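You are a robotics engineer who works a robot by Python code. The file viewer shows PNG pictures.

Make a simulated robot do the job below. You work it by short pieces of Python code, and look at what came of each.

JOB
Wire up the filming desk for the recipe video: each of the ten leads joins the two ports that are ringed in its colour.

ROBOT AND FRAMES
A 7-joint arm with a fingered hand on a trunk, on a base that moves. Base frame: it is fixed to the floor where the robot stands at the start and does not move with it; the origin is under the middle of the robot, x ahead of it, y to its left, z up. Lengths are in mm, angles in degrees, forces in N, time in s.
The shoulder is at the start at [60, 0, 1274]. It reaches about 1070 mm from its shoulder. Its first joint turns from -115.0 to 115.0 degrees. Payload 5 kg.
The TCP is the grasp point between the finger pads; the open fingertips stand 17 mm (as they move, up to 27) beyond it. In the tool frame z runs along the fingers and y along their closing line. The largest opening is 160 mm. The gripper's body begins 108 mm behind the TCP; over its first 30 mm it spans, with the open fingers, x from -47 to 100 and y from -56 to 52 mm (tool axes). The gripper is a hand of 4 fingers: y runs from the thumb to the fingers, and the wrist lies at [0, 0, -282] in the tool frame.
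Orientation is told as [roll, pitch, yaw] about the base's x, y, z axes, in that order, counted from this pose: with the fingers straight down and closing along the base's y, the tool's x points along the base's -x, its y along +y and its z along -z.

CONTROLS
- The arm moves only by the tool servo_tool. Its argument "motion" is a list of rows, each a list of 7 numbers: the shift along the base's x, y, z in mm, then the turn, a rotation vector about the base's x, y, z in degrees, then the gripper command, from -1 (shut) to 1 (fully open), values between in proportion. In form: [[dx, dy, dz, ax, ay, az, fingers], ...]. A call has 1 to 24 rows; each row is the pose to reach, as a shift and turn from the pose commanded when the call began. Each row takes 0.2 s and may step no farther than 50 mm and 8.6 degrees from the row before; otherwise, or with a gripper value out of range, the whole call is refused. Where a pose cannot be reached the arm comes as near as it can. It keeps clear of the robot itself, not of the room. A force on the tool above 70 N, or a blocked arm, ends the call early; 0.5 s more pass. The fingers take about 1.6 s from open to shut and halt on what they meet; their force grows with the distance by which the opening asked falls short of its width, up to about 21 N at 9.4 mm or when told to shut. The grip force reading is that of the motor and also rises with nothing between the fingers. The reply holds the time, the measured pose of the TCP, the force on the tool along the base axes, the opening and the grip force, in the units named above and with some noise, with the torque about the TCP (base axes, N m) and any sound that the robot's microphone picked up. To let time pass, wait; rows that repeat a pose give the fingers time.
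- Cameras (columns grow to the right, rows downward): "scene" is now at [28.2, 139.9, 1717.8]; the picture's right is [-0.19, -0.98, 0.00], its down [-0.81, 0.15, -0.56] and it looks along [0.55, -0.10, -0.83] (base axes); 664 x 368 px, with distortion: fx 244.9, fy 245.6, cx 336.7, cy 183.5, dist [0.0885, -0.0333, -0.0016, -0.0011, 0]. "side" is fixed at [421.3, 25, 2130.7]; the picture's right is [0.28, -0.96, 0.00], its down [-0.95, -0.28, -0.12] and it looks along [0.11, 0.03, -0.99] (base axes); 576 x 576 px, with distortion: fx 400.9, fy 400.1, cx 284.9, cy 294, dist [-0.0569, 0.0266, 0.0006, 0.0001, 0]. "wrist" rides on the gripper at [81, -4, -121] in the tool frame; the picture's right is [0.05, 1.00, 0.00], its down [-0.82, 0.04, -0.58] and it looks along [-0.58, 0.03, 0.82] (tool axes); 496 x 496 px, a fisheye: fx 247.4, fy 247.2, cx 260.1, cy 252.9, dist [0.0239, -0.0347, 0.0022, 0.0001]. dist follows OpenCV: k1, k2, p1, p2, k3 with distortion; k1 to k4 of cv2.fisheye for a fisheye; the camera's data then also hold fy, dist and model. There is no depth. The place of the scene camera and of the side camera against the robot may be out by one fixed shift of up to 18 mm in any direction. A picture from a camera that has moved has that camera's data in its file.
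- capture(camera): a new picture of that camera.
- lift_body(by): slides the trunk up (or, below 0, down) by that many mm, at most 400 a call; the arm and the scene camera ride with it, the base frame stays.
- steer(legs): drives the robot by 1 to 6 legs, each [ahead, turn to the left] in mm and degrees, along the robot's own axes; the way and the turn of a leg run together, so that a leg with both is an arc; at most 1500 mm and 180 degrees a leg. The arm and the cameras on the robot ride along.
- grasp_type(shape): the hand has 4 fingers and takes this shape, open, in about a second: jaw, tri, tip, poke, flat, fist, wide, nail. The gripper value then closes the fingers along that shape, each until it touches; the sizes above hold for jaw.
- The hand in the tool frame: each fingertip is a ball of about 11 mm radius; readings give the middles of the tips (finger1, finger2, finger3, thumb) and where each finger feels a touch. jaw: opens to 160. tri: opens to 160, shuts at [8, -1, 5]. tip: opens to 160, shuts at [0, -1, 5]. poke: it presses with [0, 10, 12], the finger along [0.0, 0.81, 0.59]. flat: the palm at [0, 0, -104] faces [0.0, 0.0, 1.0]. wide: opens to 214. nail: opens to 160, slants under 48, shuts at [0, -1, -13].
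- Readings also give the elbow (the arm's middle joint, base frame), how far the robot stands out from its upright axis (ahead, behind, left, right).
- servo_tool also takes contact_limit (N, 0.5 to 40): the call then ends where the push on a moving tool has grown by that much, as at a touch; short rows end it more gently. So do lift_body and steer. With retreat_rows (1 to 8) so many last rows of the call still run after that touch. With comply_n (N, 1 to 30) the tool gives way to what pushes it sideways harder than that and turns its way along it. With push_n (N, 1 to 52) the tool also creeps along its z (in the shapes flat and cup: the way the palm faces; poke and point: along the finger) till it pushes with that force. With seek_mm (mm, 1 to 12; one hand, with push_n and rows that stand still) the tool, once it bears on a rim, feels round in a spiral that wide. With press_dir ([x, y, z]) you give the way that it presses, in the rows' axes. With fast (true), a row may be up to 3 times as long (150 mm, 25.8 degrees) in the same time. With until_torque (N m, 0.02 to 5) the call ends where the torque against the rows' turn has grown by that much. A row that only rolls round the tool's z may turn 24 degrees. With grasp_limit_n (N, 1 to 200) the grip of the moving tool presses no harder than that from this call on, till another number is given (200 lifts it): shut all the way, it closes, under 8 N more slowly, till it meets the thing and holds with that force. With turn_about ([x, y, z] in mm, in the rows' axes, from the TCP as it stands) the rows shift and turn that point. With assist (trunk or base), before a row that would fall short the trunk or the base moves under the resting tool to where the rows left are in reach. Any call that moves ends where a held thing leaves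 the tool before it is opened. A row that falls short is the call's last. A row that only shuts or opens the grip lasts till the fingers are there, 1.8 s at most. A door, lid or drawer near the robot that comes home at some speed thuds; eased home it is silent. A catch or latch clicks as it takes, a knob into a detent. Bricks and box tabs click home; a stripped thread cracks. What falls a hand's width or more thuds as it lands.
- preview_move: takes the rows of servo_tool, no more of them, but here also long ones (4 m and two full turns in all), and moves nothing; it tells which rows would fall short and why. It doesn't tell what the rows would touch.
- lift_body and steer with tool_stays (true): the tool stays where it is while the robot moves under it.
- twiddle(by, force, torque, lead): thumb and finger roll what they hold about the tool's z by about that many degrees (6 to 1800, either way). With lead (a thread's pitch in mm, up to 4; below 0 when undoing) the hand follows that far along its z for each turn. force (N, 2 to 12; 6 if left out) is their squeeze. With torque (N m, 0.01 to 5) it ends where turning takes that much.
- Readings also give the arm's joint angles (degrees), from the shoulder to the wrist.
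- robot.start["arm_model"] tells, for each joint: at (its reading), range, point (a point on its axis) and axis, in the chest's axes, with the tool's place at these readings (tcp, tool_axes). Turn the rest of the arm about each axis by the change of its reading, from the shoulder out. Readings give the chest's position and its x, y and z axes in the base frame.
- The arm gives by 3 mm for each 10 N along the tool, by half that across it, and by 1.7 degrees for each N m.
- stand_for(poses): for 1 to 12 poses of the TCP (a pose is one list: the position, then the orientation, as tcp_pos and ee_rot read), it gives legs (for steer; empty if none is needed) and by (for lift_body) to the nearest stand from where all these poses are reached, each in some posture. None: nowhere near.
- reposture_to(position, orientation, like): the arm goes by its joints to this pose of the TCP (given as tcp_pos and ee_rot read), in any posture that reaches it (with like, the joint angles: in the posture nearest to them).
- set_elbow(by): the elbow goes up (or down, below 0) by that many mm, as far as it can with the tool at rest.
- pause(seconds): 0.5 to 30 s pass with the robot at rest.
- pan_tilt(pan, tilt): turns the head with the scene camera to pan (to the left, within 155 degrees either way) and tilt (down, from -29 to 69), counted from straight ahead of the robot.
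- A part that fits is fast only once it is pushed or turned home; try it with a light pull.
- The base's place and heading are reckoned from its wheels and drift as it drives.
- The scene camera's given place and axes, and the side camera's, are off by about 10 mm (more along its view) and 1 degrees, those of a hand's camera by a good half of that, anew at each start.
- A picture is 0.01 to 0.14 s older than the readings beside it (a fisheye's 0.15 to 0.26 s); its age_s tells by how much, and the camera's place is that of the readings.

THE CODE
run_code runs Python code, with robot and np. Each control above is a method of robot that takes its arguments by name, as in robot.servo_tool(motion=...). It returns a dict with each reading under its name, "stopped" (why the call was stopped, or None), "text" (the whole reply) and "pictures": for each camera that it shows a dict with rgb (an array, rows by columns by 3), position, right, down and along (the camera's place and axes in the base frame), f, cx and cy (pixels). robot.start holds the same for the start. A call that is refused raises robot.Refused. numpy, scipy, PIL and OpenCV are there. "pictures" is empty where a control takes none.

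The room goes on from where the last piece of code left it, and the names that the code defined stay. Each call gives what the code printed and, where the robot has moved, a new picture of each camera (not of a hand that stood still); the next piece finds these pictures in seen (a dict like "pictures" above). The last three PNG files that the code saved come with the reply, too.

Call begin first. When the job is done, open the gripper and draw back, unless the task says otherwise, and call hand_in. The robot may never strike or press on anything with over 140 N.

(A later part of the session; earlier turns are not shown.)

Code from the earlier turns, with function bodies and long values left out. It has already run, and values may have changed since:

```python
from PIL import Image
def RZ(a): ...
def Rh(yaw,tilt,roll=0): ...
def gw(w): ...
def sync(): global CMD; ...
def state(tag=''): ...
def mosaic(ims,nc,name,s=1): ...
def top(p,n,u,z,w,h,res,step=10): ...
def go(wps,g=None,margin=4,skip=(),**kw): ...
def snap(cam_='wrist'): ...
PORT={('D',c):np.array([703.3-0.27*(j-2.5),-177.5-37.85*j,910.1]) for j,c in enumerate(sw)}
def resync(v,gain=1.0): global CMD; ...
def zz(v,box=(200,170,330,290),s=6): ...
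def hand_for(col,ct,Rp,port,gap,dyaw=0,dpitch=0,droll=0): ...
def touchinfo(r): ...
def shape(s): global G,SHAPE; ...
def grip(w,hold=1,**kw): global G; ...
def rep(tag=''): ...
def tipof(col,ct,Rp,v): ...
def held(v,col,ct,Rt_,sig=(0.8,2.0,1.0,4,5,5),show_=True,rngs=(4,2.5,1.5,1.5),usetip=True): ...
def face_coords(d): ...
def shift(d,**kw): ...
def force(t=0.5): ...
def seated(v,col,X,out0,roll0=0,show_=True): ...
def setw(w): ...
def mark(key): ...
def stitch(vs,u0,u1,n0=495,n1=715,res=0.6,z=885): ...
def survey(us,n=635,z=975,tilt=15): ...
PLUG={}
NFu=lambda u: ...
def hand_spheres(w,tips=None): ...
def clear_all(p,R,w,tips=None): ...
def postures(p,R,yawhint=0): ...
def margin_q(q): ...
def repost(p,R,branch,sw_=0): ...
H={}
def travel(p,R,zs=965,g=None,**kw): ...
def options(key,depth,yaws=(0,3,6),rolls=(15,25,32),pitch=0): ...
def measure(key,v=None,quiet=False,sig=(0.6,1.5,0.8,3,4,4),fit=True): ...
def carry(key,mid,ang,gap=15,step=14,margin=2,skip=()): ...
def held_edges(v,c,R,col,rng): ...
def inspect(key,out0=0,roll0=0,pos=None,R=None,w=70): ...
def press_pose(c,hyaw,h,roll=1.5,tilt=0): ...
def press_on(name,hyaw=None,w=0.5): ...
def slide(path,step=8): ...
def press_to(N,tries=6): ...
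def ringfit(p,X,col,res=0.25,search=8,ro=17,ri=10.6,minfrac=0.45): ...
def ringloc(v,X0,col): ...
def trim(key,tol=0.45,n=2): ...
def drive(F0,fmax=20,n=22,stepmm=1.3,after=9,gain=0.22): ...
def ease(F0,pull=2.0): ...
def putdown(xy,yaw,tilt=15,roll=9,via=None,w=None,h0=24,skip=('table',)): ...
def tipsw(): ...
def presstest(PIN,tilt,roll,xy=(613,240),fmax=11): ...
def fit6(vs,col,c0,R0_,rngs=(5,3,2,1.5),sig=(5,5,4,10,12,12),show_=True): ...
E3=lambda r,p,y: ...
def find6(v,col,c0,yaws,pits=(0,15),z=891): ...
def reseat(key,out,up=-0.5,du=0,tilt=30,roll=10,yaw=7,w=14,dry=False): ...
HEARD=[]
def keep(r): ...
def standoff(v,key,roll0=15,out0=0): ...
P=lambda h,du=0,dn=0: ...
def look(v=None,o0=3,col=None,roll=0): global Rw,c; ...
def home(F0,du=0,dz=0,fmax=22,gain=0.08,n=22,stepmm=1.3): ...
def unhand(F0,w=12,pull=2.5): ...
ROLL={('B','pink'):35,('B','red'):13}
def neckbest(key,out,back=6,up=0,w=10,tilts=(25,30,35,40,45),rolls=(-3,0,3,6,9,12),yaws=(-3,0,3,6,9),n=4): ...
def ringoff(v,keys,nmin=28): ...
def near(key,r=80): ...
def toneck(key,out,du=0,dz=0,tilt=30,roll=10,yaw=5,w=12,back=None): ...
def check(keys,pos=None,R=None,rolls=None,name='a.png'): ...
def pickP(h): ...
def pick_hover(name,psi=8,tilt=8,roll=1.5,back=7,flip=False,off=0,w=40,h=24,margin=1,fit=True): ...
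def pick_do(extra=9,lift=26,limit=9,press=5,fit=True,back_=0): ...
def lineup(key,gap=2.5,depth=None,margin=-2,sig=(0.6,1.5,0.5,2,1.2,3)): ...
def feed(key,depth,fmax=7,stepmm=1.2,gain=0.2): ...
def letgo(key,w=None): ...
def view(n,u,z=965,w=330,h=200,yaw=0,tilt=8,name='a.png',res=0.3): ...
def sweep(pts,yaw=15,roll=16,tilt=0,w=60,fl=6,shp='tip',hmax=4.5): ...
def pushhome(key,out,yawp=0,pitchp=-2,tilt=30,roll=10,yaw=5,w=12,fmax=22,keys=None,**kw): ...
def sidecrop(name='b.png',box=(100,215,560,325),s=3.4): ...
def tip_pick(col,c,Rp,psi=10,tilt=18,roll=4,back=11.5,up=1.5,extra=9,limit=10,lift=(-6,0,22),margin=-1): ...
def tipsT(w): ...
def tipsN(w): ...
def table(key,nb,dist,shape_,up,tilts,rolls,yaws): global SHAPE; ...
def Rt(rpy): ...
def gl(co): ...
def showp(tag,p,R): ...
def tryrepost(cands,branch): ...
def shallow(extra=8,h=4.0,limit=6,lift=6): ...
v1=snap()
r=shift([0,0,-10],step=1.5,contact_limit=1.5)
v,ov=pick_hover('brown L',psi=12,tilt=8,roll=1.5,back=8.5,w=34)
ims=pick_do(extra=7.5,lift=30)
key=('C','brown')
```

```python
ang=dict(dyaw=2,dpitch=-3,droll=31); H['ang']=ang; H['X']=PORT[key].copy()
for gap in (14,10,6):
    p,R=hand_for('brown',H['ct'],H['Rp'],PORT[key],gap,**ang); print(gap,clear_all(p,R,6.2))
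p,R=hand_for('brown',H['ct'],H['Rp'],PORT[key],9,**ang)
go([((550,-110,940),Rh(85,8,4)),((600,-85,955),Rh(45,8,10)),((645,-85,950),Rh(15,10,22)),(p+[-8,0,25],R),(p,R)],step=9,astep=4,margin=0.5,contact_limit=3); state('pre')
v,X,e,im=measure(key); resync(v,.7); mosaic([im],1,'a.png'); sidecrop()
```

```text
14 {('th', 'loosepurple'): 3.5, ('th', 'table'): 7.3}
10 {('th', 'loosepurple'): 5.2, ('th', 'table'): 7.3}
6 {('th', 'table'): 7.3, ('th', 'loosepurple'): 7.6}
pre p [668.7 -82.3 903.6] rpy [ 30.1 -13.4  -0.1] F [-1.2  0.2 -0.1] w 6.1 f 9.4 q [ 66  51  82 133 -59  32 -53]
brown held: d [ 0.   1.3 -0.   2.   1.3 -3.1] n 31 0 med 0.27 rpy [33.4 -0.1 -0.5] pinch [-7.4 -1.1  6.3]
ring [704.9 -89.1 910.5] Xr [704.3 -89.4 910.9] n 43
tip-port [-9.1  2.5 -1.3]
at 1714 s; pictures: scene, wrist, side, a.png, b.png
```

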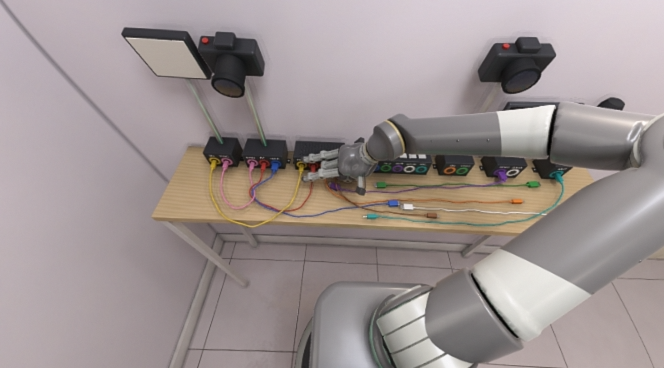

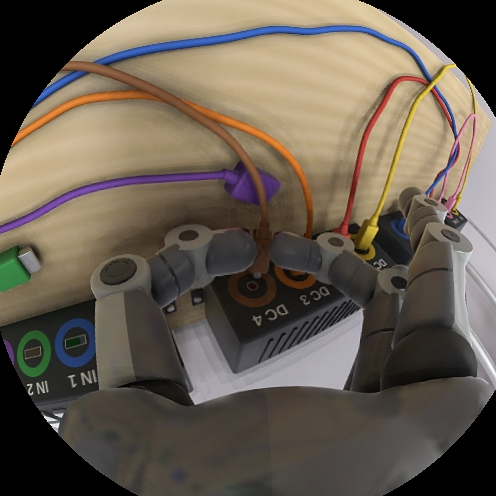

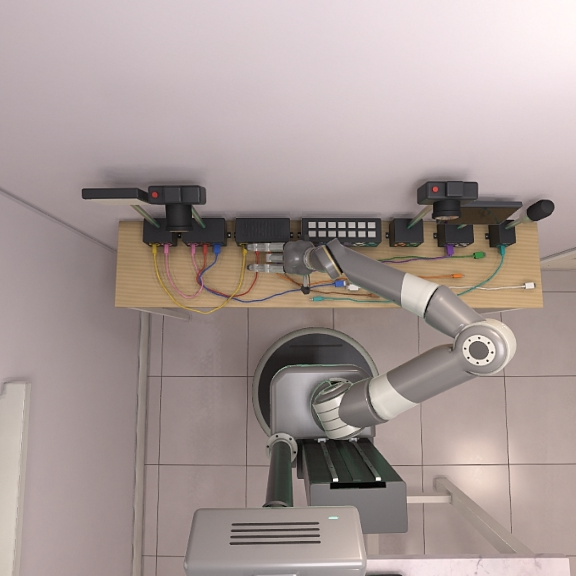

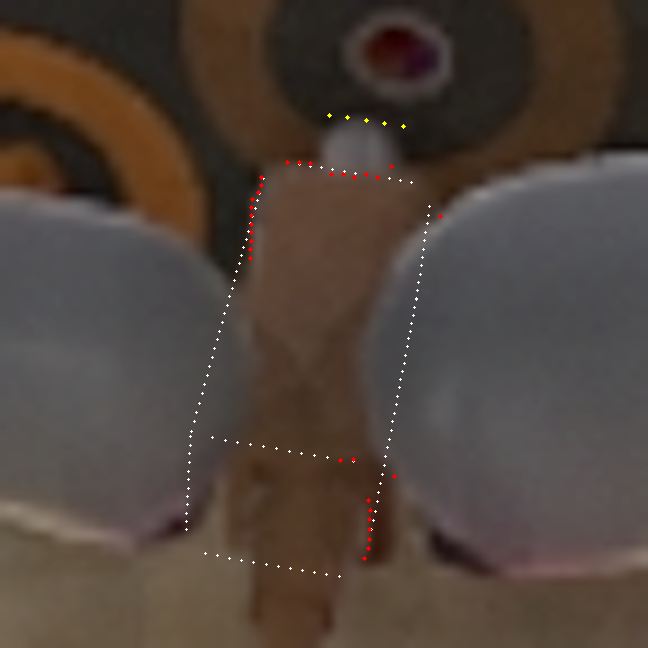

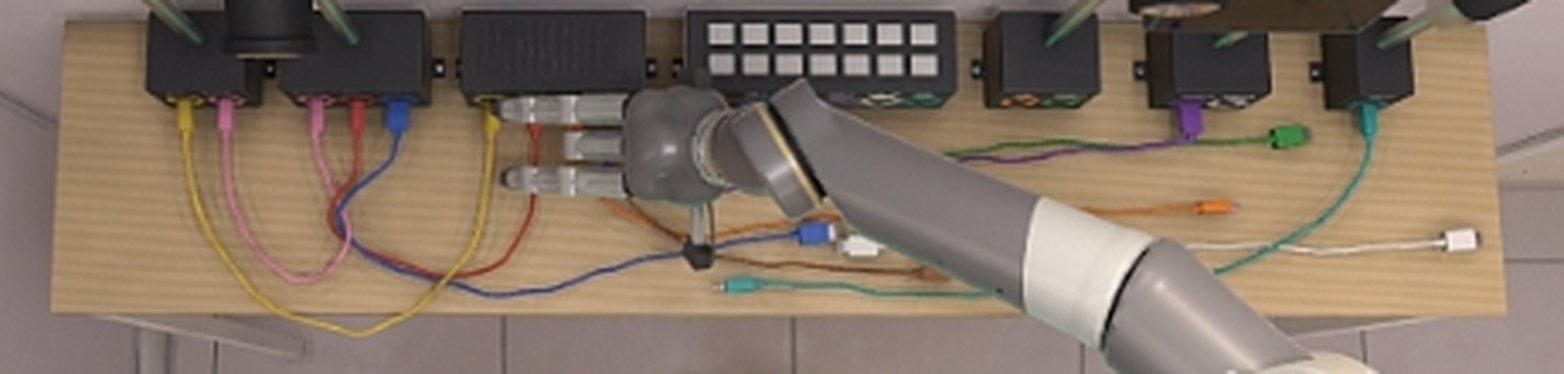

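```python
Rp_=Rt([1.3,-8.2,97.5]).T@E3(2.9,1.8,93.8); mid=(v['tips'][1]+v['tips'][3])/2+[0,1,0]; ct_=mid-Rp_@[-7.4,-0.4,6.3]
H['ct'],H['Rp']=ct_,Rp_
ct2,Rp2,im=held(v,'brown',ct_,Rp_,sig=(0.01,0.01,0.01,0.01,0.01,0.01)); print(face_coords(tipof('brown',ct2,Rp2,v)-X).round(1))
ct3,Rp3,im3=held(v,'brown',ct_,Rp_,sig=(0.3,0.4,0.3,0.7,0.7,1.0),rngs=(2,1.5,1.5)); print(face_coords(tipof('brown',ct3,Rp3,v)-X).round(1))
mosaic([np.clip(im*1.6,0,255).astype(np.uint8),np.clip(im3*1.6,0,255).astype(np.uint8)],2,'a.png')
```

```text
brown held: d [-0. -0. -0. -0.  0. -0.] n 28 0 med 0.37 rpy [31.3 -2.8  1.3] pinch [-7.4 -0.4  6.3]
[-9.1  2.7 -0.3]
brown held: d [-0.  -0.1 -0.1 -0.   0.1 -0.2] n 29 0 med 0.33 rpy [31.3 -2.6  1.2] pinch [-7.4 -0.3  6.4]
[-9.1  2.6 -0.5]
at 1714 s; pictures: a.png
```

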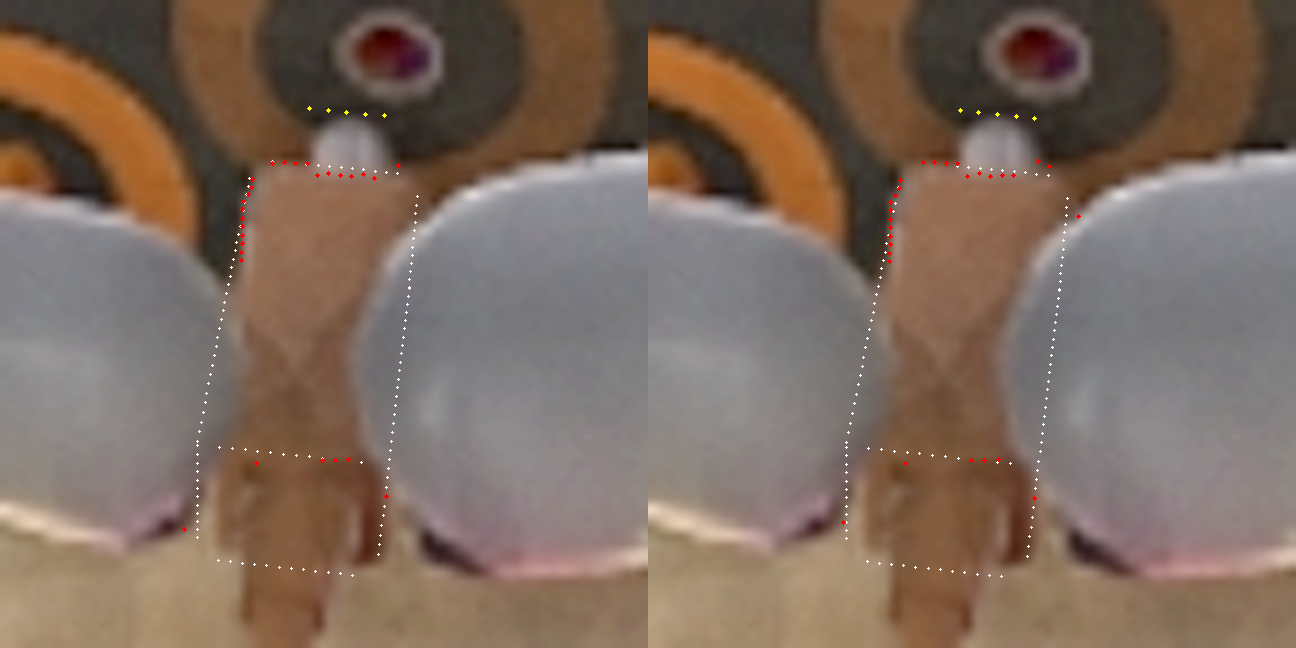

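```python
H['ang']=dict(dyaw=2,dpitch=-3,droll=31)
TS=(0.2,0.3,0.2,0.5,0.5,0.7)
ims=lineup(key,gap=2.5,depth=6,margin=-1,sig=TS); im=feed(key,5.5); mosaic([np.clip(x*1.5,0,255).astype(np.uint8) for x in (ims[1],im)],2,'a.png'); rep()
```

```text
brown held: d [-0.1 -0.1 -0.1  0.   0.1 -0.2] n 29 0 med 0.27 rpy [31.3 -2.6  1.2] pinch [-7.3 -0.3  6.4]
ring [704.9 -89.1 910.6] Xr [704.9 -89.1 910.6] n 45
tip-port [-9.2  2.6 -0.5]
at depth 6 [ 30. -14.   0.] {('f3', 'C'): 6.4, ('th', 'D'): 8.3, ('th', 'table'): 8.7, ('th', 'C'): 10.5, ('f2', 'pCorange'): 11.4}
brown held: d [ 0.  -0.   0.   0.  -0.  -0.1] n 28 0 med 0.2 rpy [31.2 -3.   1.6] pinch [-7.4 -0.3  6.4]
ring [704.9 -89.1 910.8] Xr [704.9 -89.1 910.8] n 31
tip-port [-2.9 -0.3  0.4]
-1.7:(-0.0,-0.8,0.3) -1.4:(-2.1,-0.1,0.1) -0.5:(-2.7,-0.4,0.5) 0.5:(-3.1,-0.2,0.2) 1.4:(-3.8,-0.9,0.1) 2.4:(-4.4,-0.2,0.1) 2.5:(-6.7,-1.5,0.7) 2.8:(-8.7,-1.4,1.0)
brown held: d [-0.5  1.1 -0.3  0.1  1.  -0.6] n 21 0 med 0.4 rpy [31.3 -1.9  1.6] pinch [-6.9 -1.4  6.6]
ring not seen
tip-port [ 2.6 -1.1 -1.9]
 p [680.8 -88.3 902.7] rpy [ 30.  -13.8   0.2] F [-8.1 -1.3  0.8] w 6.6 f 9.1 q [ 65  52  81 131 -60  33 -55]
   tips [[30.0, 94.3, 4.0], [0.1, 12.1, -12.4], [-30.2, 105.0, 0.5], [-0.1, -16.9, -13.9]]
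   f2 at [0.6, 4.0, -11.0] rel [ 0.5 -8.1  1.4] world [677.5 -90.3 913.8]
   th at [-0.4, -8.0, -10.7] rel [-0.3  8.9  3.2] world [ 680.  -100.5  907.9]
at 1725 s; pictures: scene, wrist, side, a.png
```

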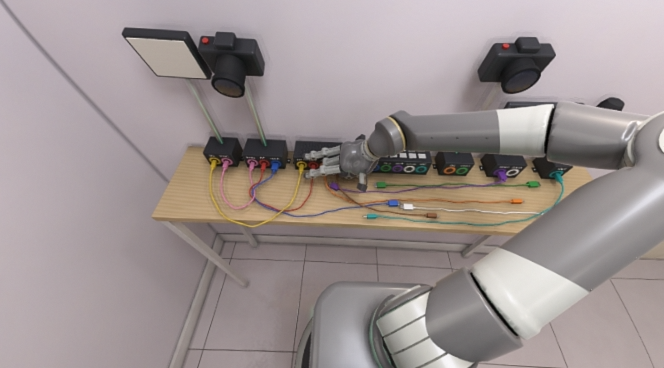

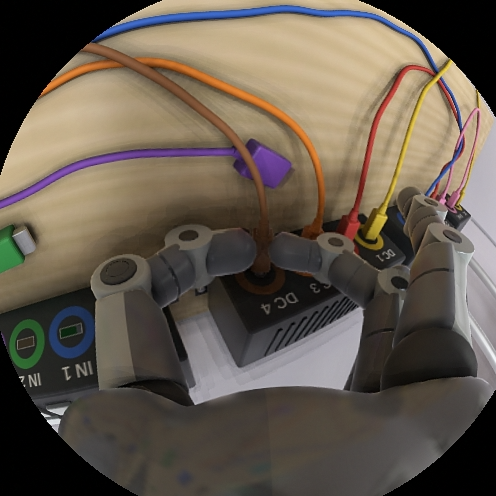

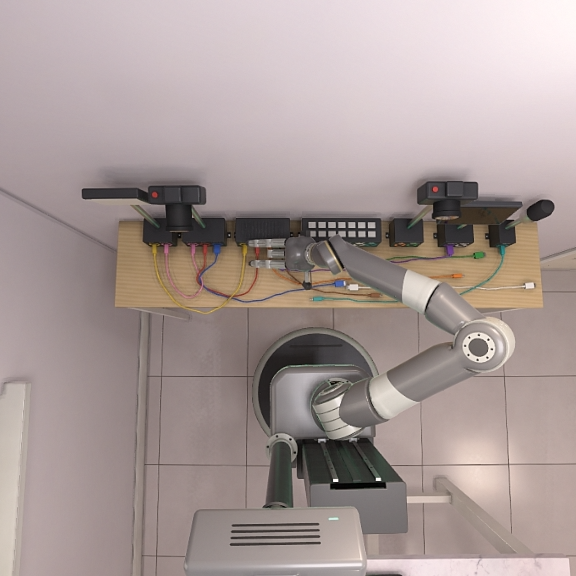

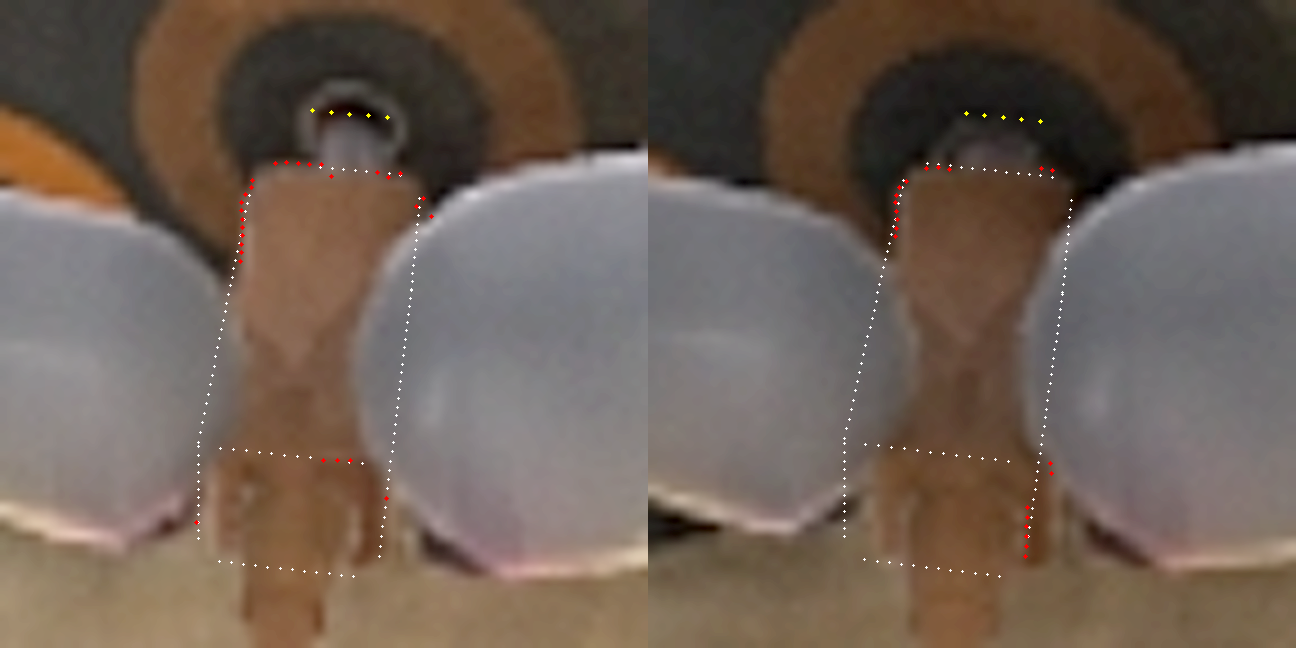

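```python
def wiggle(F0,fmax=12,n=10,amp=1.0,dmax=3.0,du=0,dz=0):
    p0=snap()['tcp']; log=[]; h0=len(HEARD); pat=[(1,0),(0,1),(-1,0),(0,-1)]; cur=np.zeros(2); F=force()-F0
    for k in range(n):
        tgt=amp*np.array(pat[k%4])+np.array([du,dz])*min(1,(k+1)/3); d=tgt-cur; cur=tgt
        shift([1.1 if F[0]>-fmax else 0,*d]); F=force()-F0; adv=face_coords(snap()['tcp']-p0)[0]
        log.append(f'{adv:.1f}:({F[0]:.1f},{F[1]:.1f},{F[2]:.1f})'+('*' if len(HEARD)>h0 else ''))
        if adv>dmax or len(HEARD)>h0: break
    shift([0,*(np.array([du,dz])-cur)]); print(' '.join(log)); return adv
F0=H['F0']; grip(0,hold=1,grasp_limit_n=15); wiggle(F0,fmax=11,dmax=2.5,du=-0.7); v=snap(); rep(); mosaic([np.clip(zz(v,(215,205,305,295),7)*1.5,0,255).astype(np.uint8)],1,'a.png')
```

```text
0.3:(-9.6,-1.6,0.3) 1.1:(-11.2,-0.8,0.6) 1.3:(-10.0,1.3,2.5) 1.7:(-12.6,-0.7,2.2) 1.6:(-12.8,-2.8,1.2) 2.3:(-10.7,-2.1,0.7) 2.8:(-12.2,-0.9,2.3)
 p [683.7 -87.5 903.9] rpy [ 30.  -13.8   0.1] F [-12.4  -0.8   1.3] w 6.5 f 14.9 q [ 65  52  82 130 -59  34 -56]
   tips [[29.8, 94.0, 3.5], [0.1, 12.1, -12.4], [-30.0, 105.5, 0.1], [-0.5, -16.2, -15.1]]
   f2 at [1.1, 5.2, -10.2] rel [ 1.  -6.9  2.2] world [680.  -88.2 914.7]
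   th at [1.4, -6.7, -12.1] rel [1.9 9.5 3. ] world [680.7 -99.4 910.5]
at 1738 s; pictures: scene, wrist, side, a.png
```

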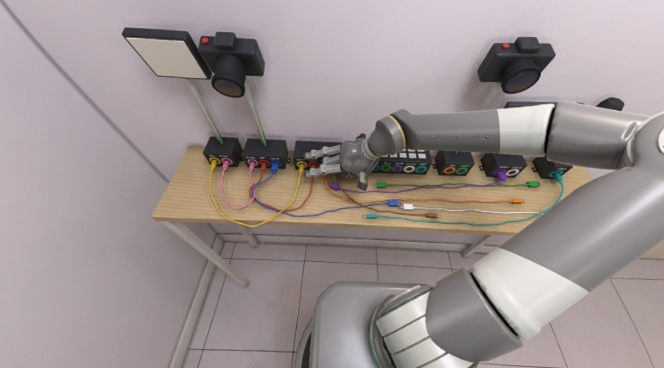

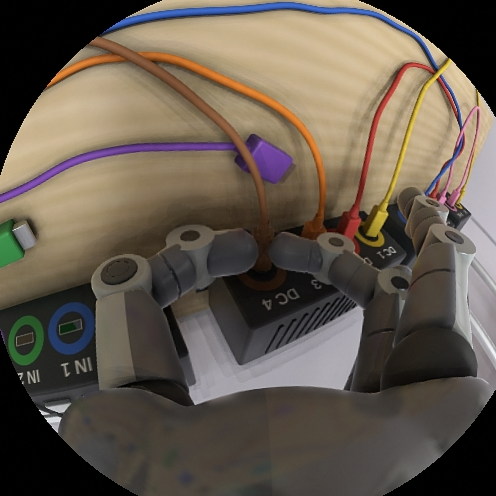

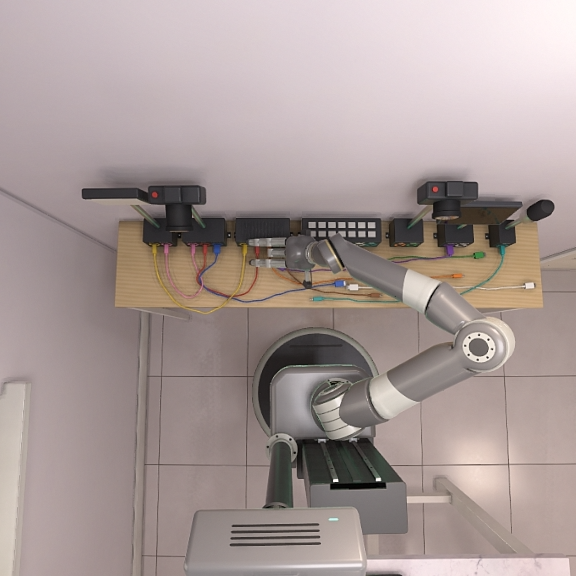

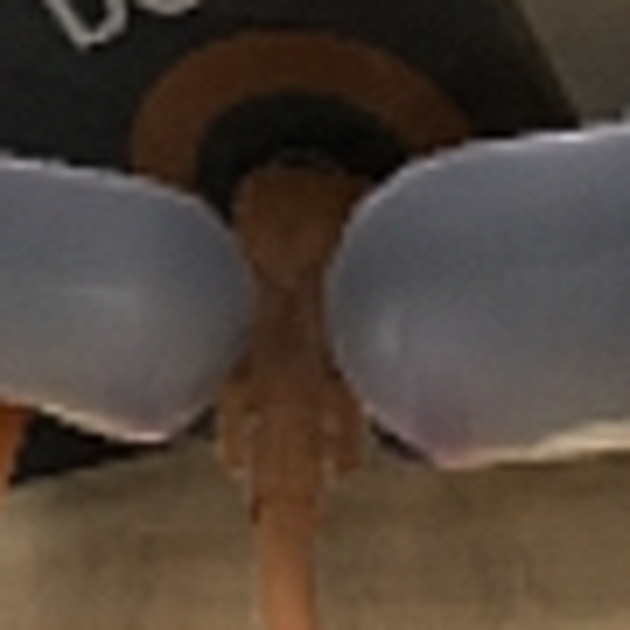

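```python
def relax(F0):
    for k in range(3):
        F=force()-F0
        if F[0]>-1.5 and np.hypot(F[1],F[2])<2: break
        shift([min(0,F[0]+0.8)*0.42,*np.clip(0.25*F[1:],-1,1)],step=3)
    print('relaxed',F.round(1))
relax(F0); letgo(key); go([((640,-88,965),Rh(0,12,10))],margin=1); shape('tip')
ROLL[key]=30
v=check([('C','red'),('C','orange'),key])
```

```text
relaxed [-1.4 -0.   0.5]
off p [665.1 -92.5 939.4] rpy [ 30.1 -13.9   0.2] F [ 0.3 -0.2  0.2] w 17.3 f 0.1 q [ 71  51  89 132 -56  38 -58]
('C', 'red') ring [705.5 -11.9 909.6] [704.2 -12.3 910.6] 59  red stands off 0.9 roll,pitch,yaw [10.5 -2.5  1.6] dy,dz [-0.2 -0. ] n 108
('C', 'orange') ring [705.2 -49.9 909.6] [704.5 -49.9 910.2] 58  orange stands off 0.5 roll,pitch,yaw [16.6 -1.4  1.4] dy,dz [-0.1 -0. ] n 110
('C', 'brown') ring [704.9 -87.7 909.5] [703.9 -87.5 910.4] 54  brown stands off 4.9 roll,pitch,yaw [26.1 -2.3  3.9] dy,dz [-0.2  0. ] n 102
at 1750 s; pictures: scene, wrist, side, a.png
```

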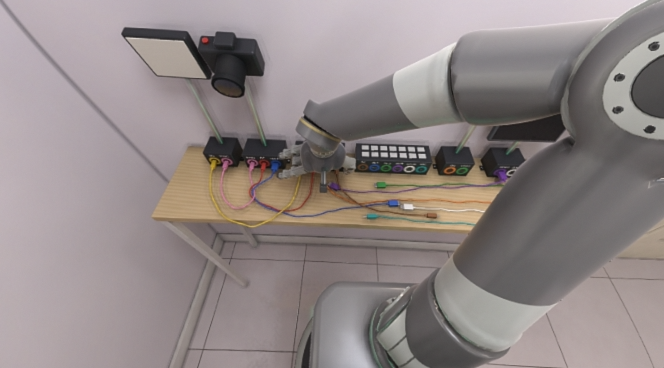

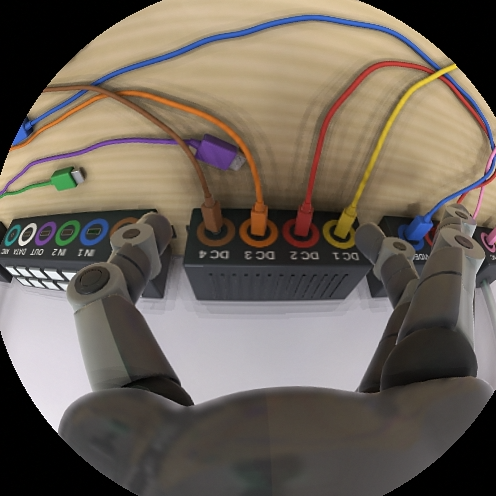

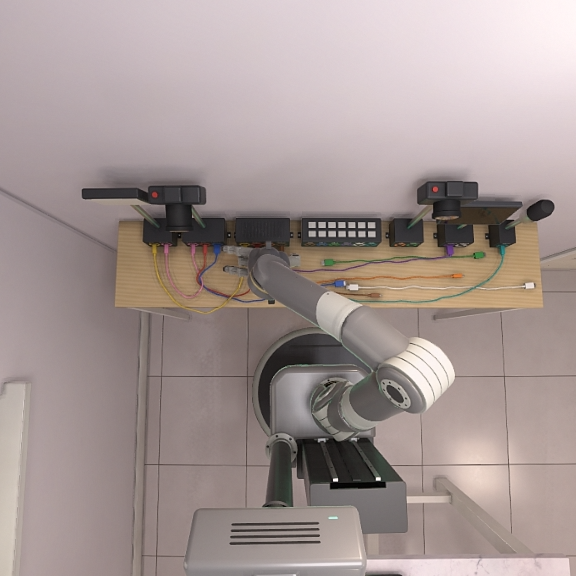

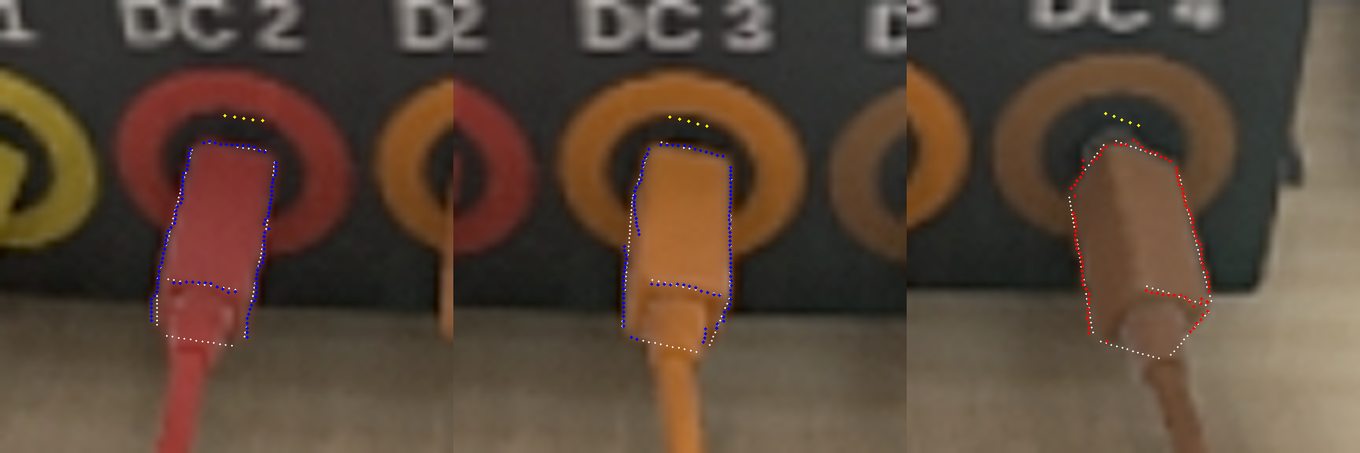

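```python
ok=pushhome(key,4.9,yawp=3,pitchp=-2,keys=[('C','red'),('C','orange'),key]); print(ok)
```

```text
rings 2 [-0.5 -0.7  0.5]
   th at [-7.1, -9.9, 7.4] rel [-7.2  9.2  3.5] world [673.5 -99.2 909.7]
at neck p [662.2 -91.7 914. ] rpy [ 10.1 -30.2   4.8] F [-0.3 -0.4  0.3] w 11.1 f 0.0 q [ 49  11  68 144 -87   7   1]
neck w 3.9 F [-1.1 -2.5 -0.4]
   >> heard: snap
heard: snap
0.2:(-4.7,-3.0,-0.7) 0.5:(-7.5,-3.4,-0.3) -0.3:(-9.3,-4.0,-0.3) -0.1:(-9.6,-4.0,-0.3) 2.1:(-9.4,-3.4,-0.6) 2.5:(-9.5,-3.8,-0.6) 3.4:(-9.5,-2.8,-0.3)* 3.6:(-12.9,-2.9,-0.7) 4.5:(-15.9,-3.0,-0.3)
pull 0.0:-2.7 0.1:-1.0 -0.2:1.9 -0.4:4.7
('C', 'red') ring [705.5 -13.2 910. ] [704.6 -13.4 910.7] 58  red stands off 1.0 roll,pitch,yaw [10.  -2.3  1.8] dy,dz [-0.2 -0. ] n 112
('C', 'orange') ring [705.2 -51.2 909.9] [704.6 -51.2 910.4] 57  orange stands off 0.8 roll,pitch,yaw [14.2 -1.4  1.4] dy,dz [-0.1 -0. ] n 106
('C', 'brown') ring [704.9 -88.9 909.8] [703.6 -88.7 910.9] 54  brown stands off 0.9 roll,pitch,yaw [16.2  0.6  3.1] dy,dz [-0.3  0. ] n 102
True
at 1783 s; pictures: scene, wrist, side, b.png, a.png
```

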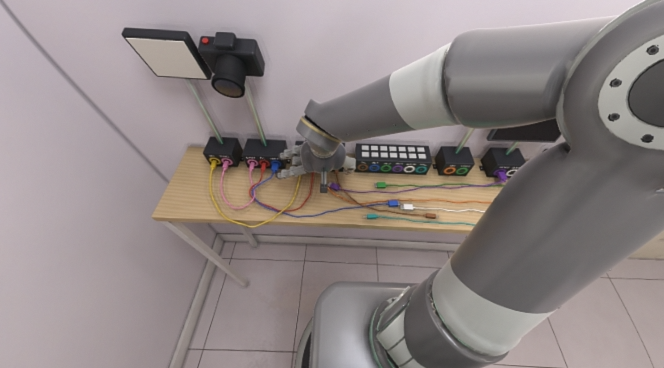

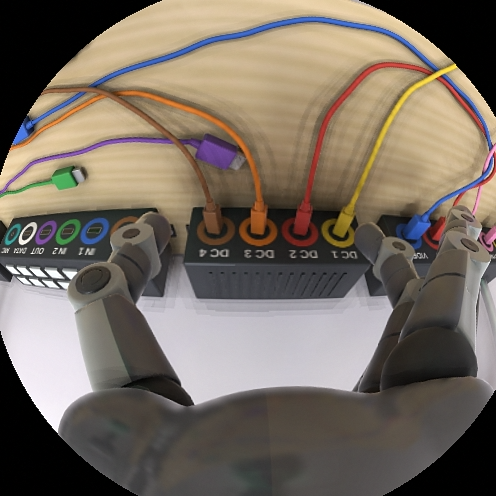

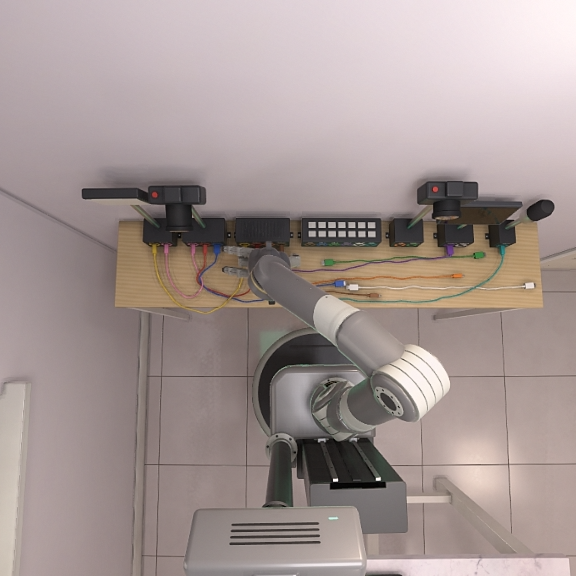

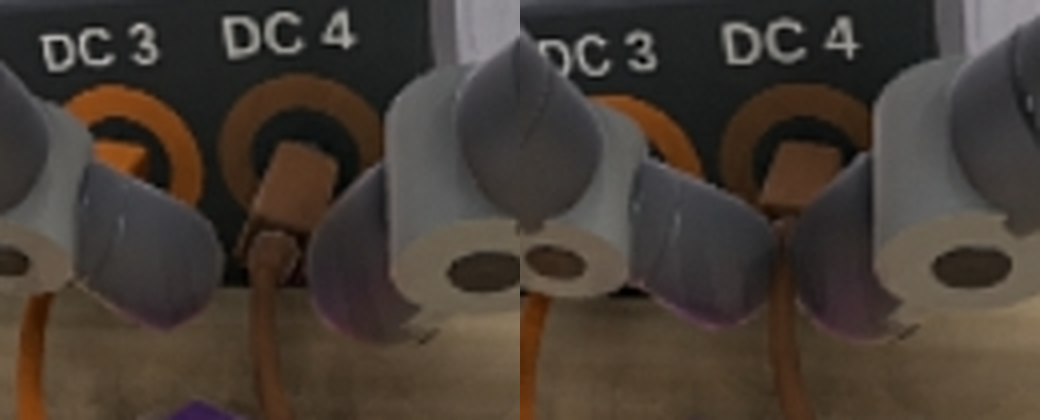

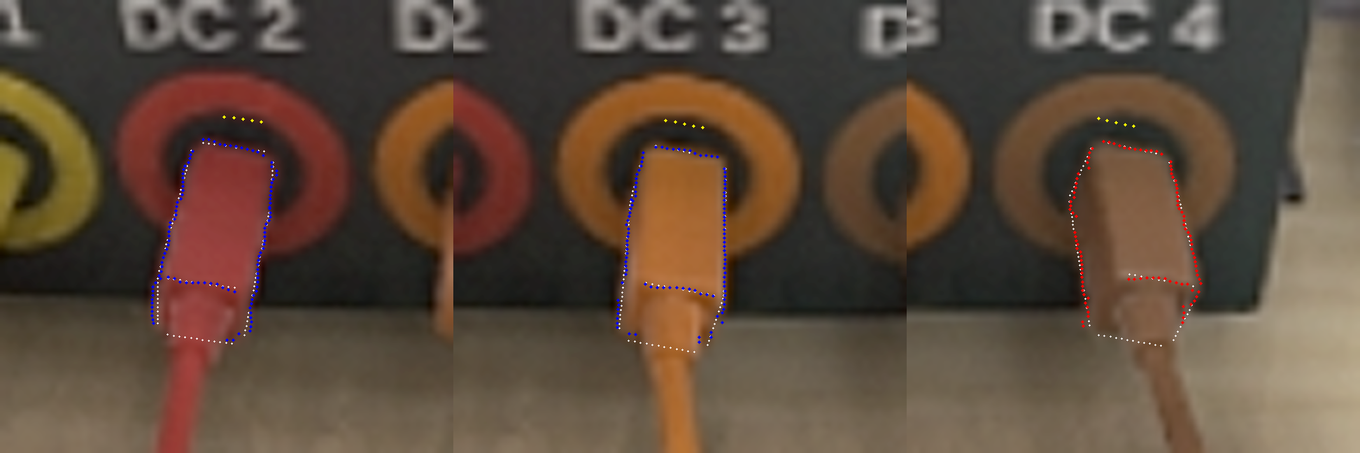

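```python
go([((610,-200,975),Rh(0,10,2))],margin=2); v=view(590,-340,w=300,h=200,res=0.25)
```

```text
at 1789 s; pictures: scene, wrist, side, a.png
```

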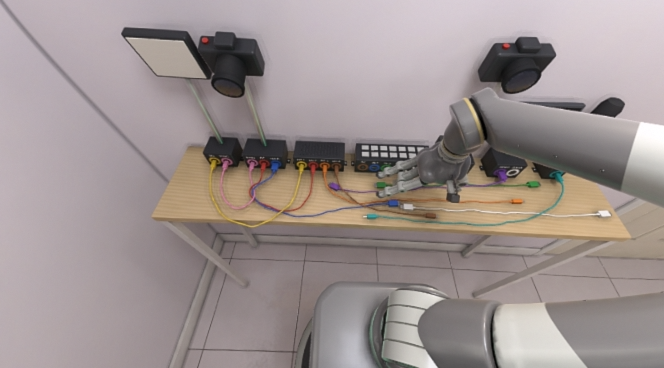

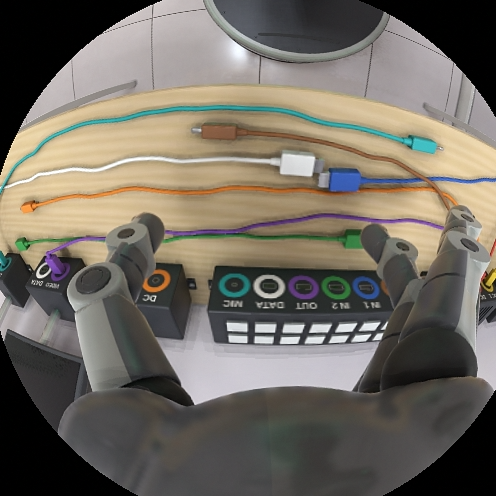

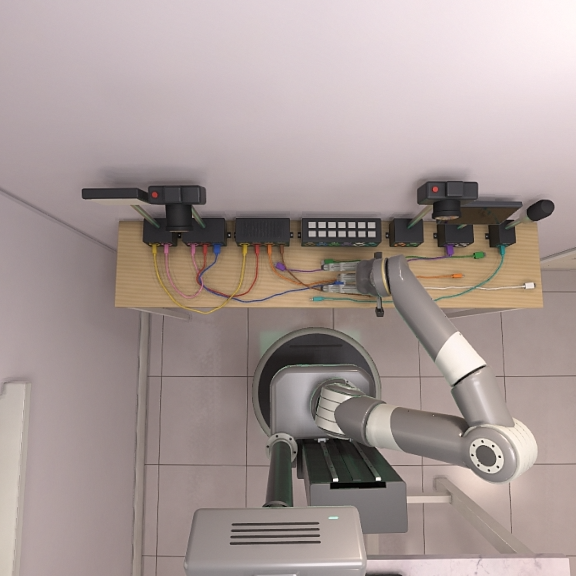

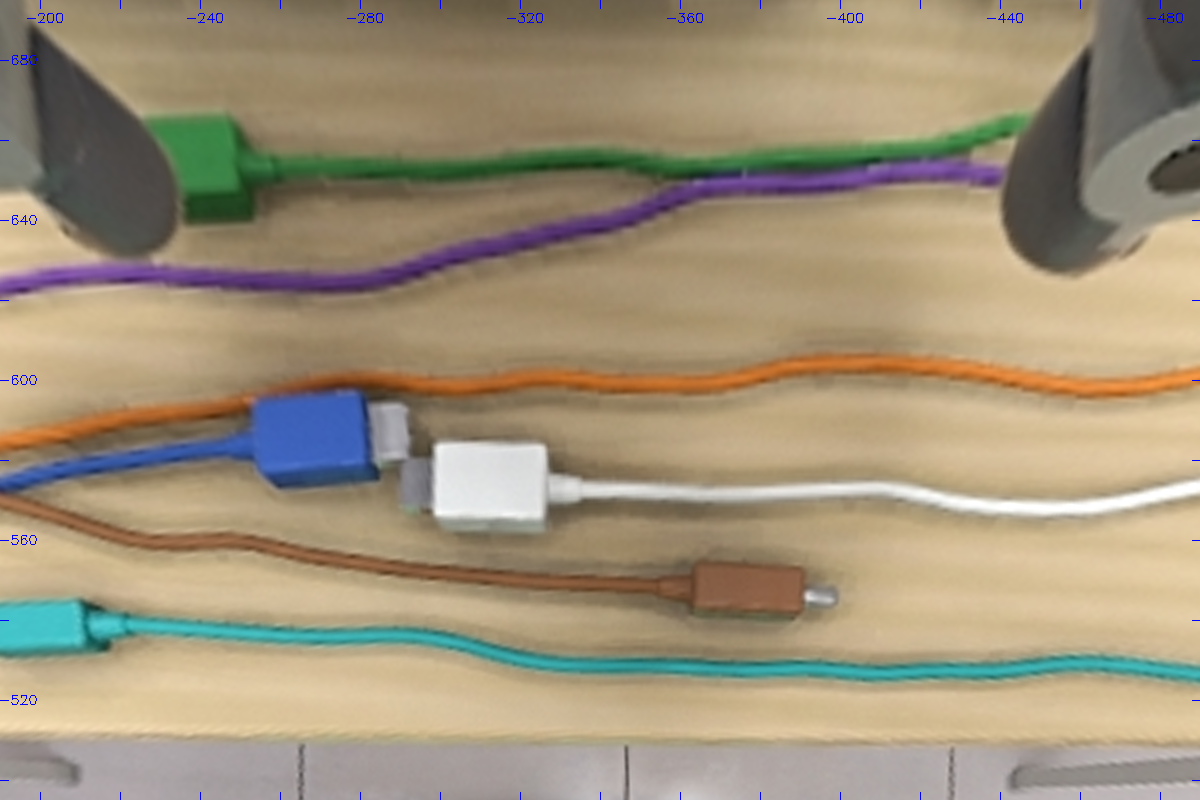

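```python
PLUG['brown R']=(np.array([547,-376,886.3]),-92.)
go([((570,-370,975),Rh(-40,6,2))],margin=2,g=gw(60)); shape('nail'); setw(36)
v,ov=pick_hover('brown R',psi=8,tilt=6,roll=3,back=8,w=34); mosaic([ov],1,'a.png'); Image.fromarray(top(v,555,-370,886,110,90,0.15,10)).save('b.png')
```

```text
brown lying at [ 547.3 -375.4  886.4] yaw -93.9 cover 0.8 n 29 med 0.29
hover p [ 548.5 -367.5  903.4] rpy [  2.8  -5.8 -84.1] F [-0.1 -0.3  0. ] w 33.7 f 0.0 q [100  44  96 142 -80  70  12]
{}
at 1798 s; pictures: scene, wrist, side, a.png, b.png
```

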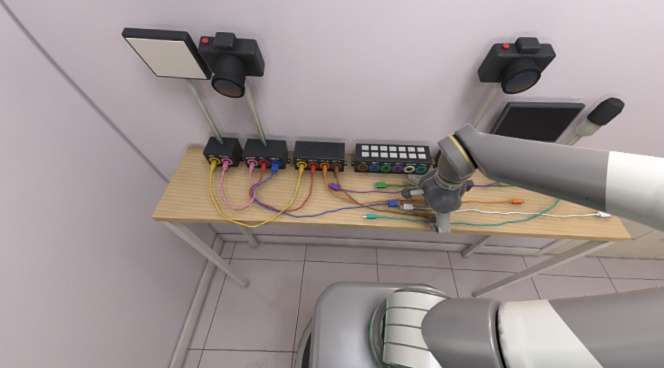

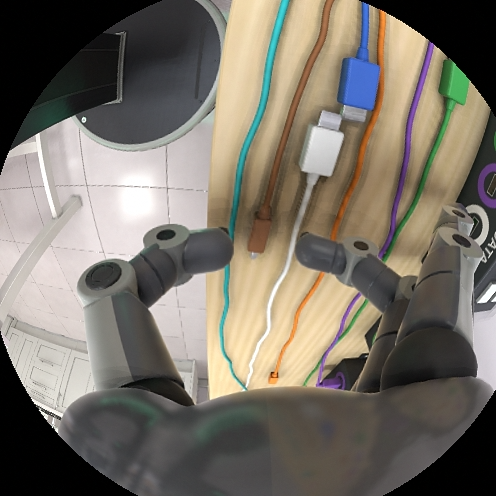

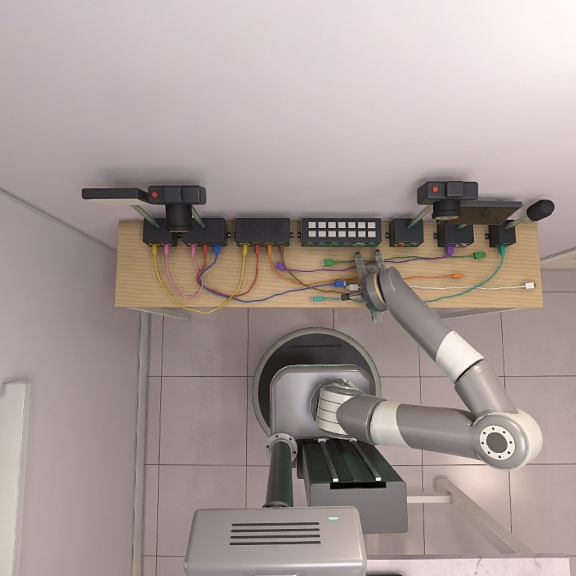

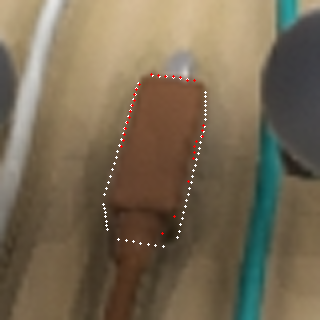

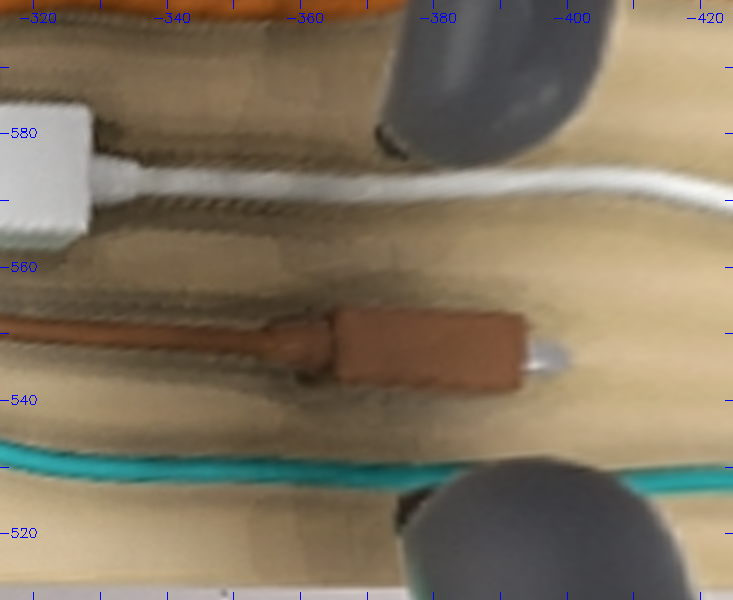

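```python
def fitnail(up=6.5,sig=(2,2,1.0,4,3,6),Rw=None):
    v=snap(); resync(v,.7); c,yaw=PLUG[H['name']]; y2=yaw+H['psi']-np.clip(H['psi']*0.5,-5,5)
    Rp=v['R'].T@(RZ(y2) if Rw is None else Rw); mid=(v['tips'][1]+v['tips'][3])/2+[0,1,0]; b=H['back']
    ct,Rp,im=held(v,H['col'],mid+Rp@[b,0,-up],Rp,sig=sig,rngs=(5,3,2,1.5,1.5)); H.update(ct=ct,Rp=Rp,v=v); print('skew',round(-np.degrees(np.arcsin(Rp[1,0])),1)); return im
ims=shallow(extra=7,h=2.5,limit=6,lift=22); grip(0,hold=1,grasp_limit_n=8); im=fitnail(); mosaic([ims[0],im],2,'a.png'); rep()
key=('D','brown'); options(key,5,yaws=(0,3),rolls=(27,31),pitch=-3)
```

```text
pinch height 15.7 off [-8.3  1.4  9.8] [-0.2  0.2  1.8]
shut p [ 552.4 -368.2  885.2] rpy [  3.6  -6.2 -86.2] F [-0.1  0.1  1.3] w 6.3 f 4.8 q [ 97  44  92 142 -83  67  18]
   tips [[29.5, 110.3, -4.3], [0.4, 11.3, -12.8], [-30.1, 109.8, -2.7], [0.4, -16.2, -14.4]]
   f2 at [0.6, 4.2, -6.3] rel [ 0.2 -7.1  6.5] world [ 556.1 -366.6  891.6]
   th at [-0.4, -7.1, -5.9] rel [-0.8  9.1  8.5] world [ 544.9 -368.5  890.7]
up p [ 550.5 -369.5  906.9] rpy [  3.1  -6.2 -86.2] F [ 0.1 -0.2 -0.2] w 4.0 f 5.7 q [100  43  96 141 -80  70  14]
   tips [[30.2, 93.4, 3.3], [0.4, 11.3, -12.8], [-30.0, 94.8, 3.7], [0.4, -16.2, -14.4]]
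   f2 at [0.1, 4.1, -3.0] rel [-0.3 -7.2  9.8] world [ 554.4 -368.8  910.1]
   th at [-1.8, -8.1, -2.9] rel [-2.2  8.1 11.5] world [ 542.4 -371.6  909.5]
brown held: d [-2.8 -0.4 -0.8  0.7  4.   4.1] n 35 4 med 0.14 rpy [  0.9   4.  -85.8] pinch [-5.3  0.2  7.5]
skew 0.2
 p [ 550.5 -369.5  906.9] rpy [  3.1  -6.2 -86.2] F [-0.   0.4 -0.8] w 3.8 f 7.8 q [100  43  96 141 -80  70  14]
   tips [[30.2, 93.4, 3.3], [0.4, 11.3, -12.8], [-30.0, 94.8, 3.7], [0.4, -16.2, -14.4]]
   f2 at [0.5, 5.3, -2.5] rel [ 0.1 -6.  10.3] world [ 555.6 -368.4  909.6]
   th at [-1.0, -8.2, -3.4] rel [-1.4  8.  11. ] world [ 542.2 -370.7  909.9]
roll 27 yaw 0 [ 30. -12.  -5.] {('f3', 'C'): -2.0, ('th', 'table'): 10.0, ('th', 'D'): 10.6}
roll 27 yaw 3 [ 30. -12.  -2.] {('f3', 'C'): -2.0, ('th', 'D'): 8.6, ('th', 'table'): 10.0}
roll 31 yaw 0 [ 34. -12.  -6.] {('f3', 'C'): 3.9, ('th', 'table'): 7.3, ('th', 'D'): 10.5}
roll 31 yaw 3 [ 34. -12.  -3.] {('f3', 'C'): 3.9, ('th', 'table'): 7.3, ('th', 'D'): 8.5}
at 1809 s; pictures: scene, wrist, side, a.png
```

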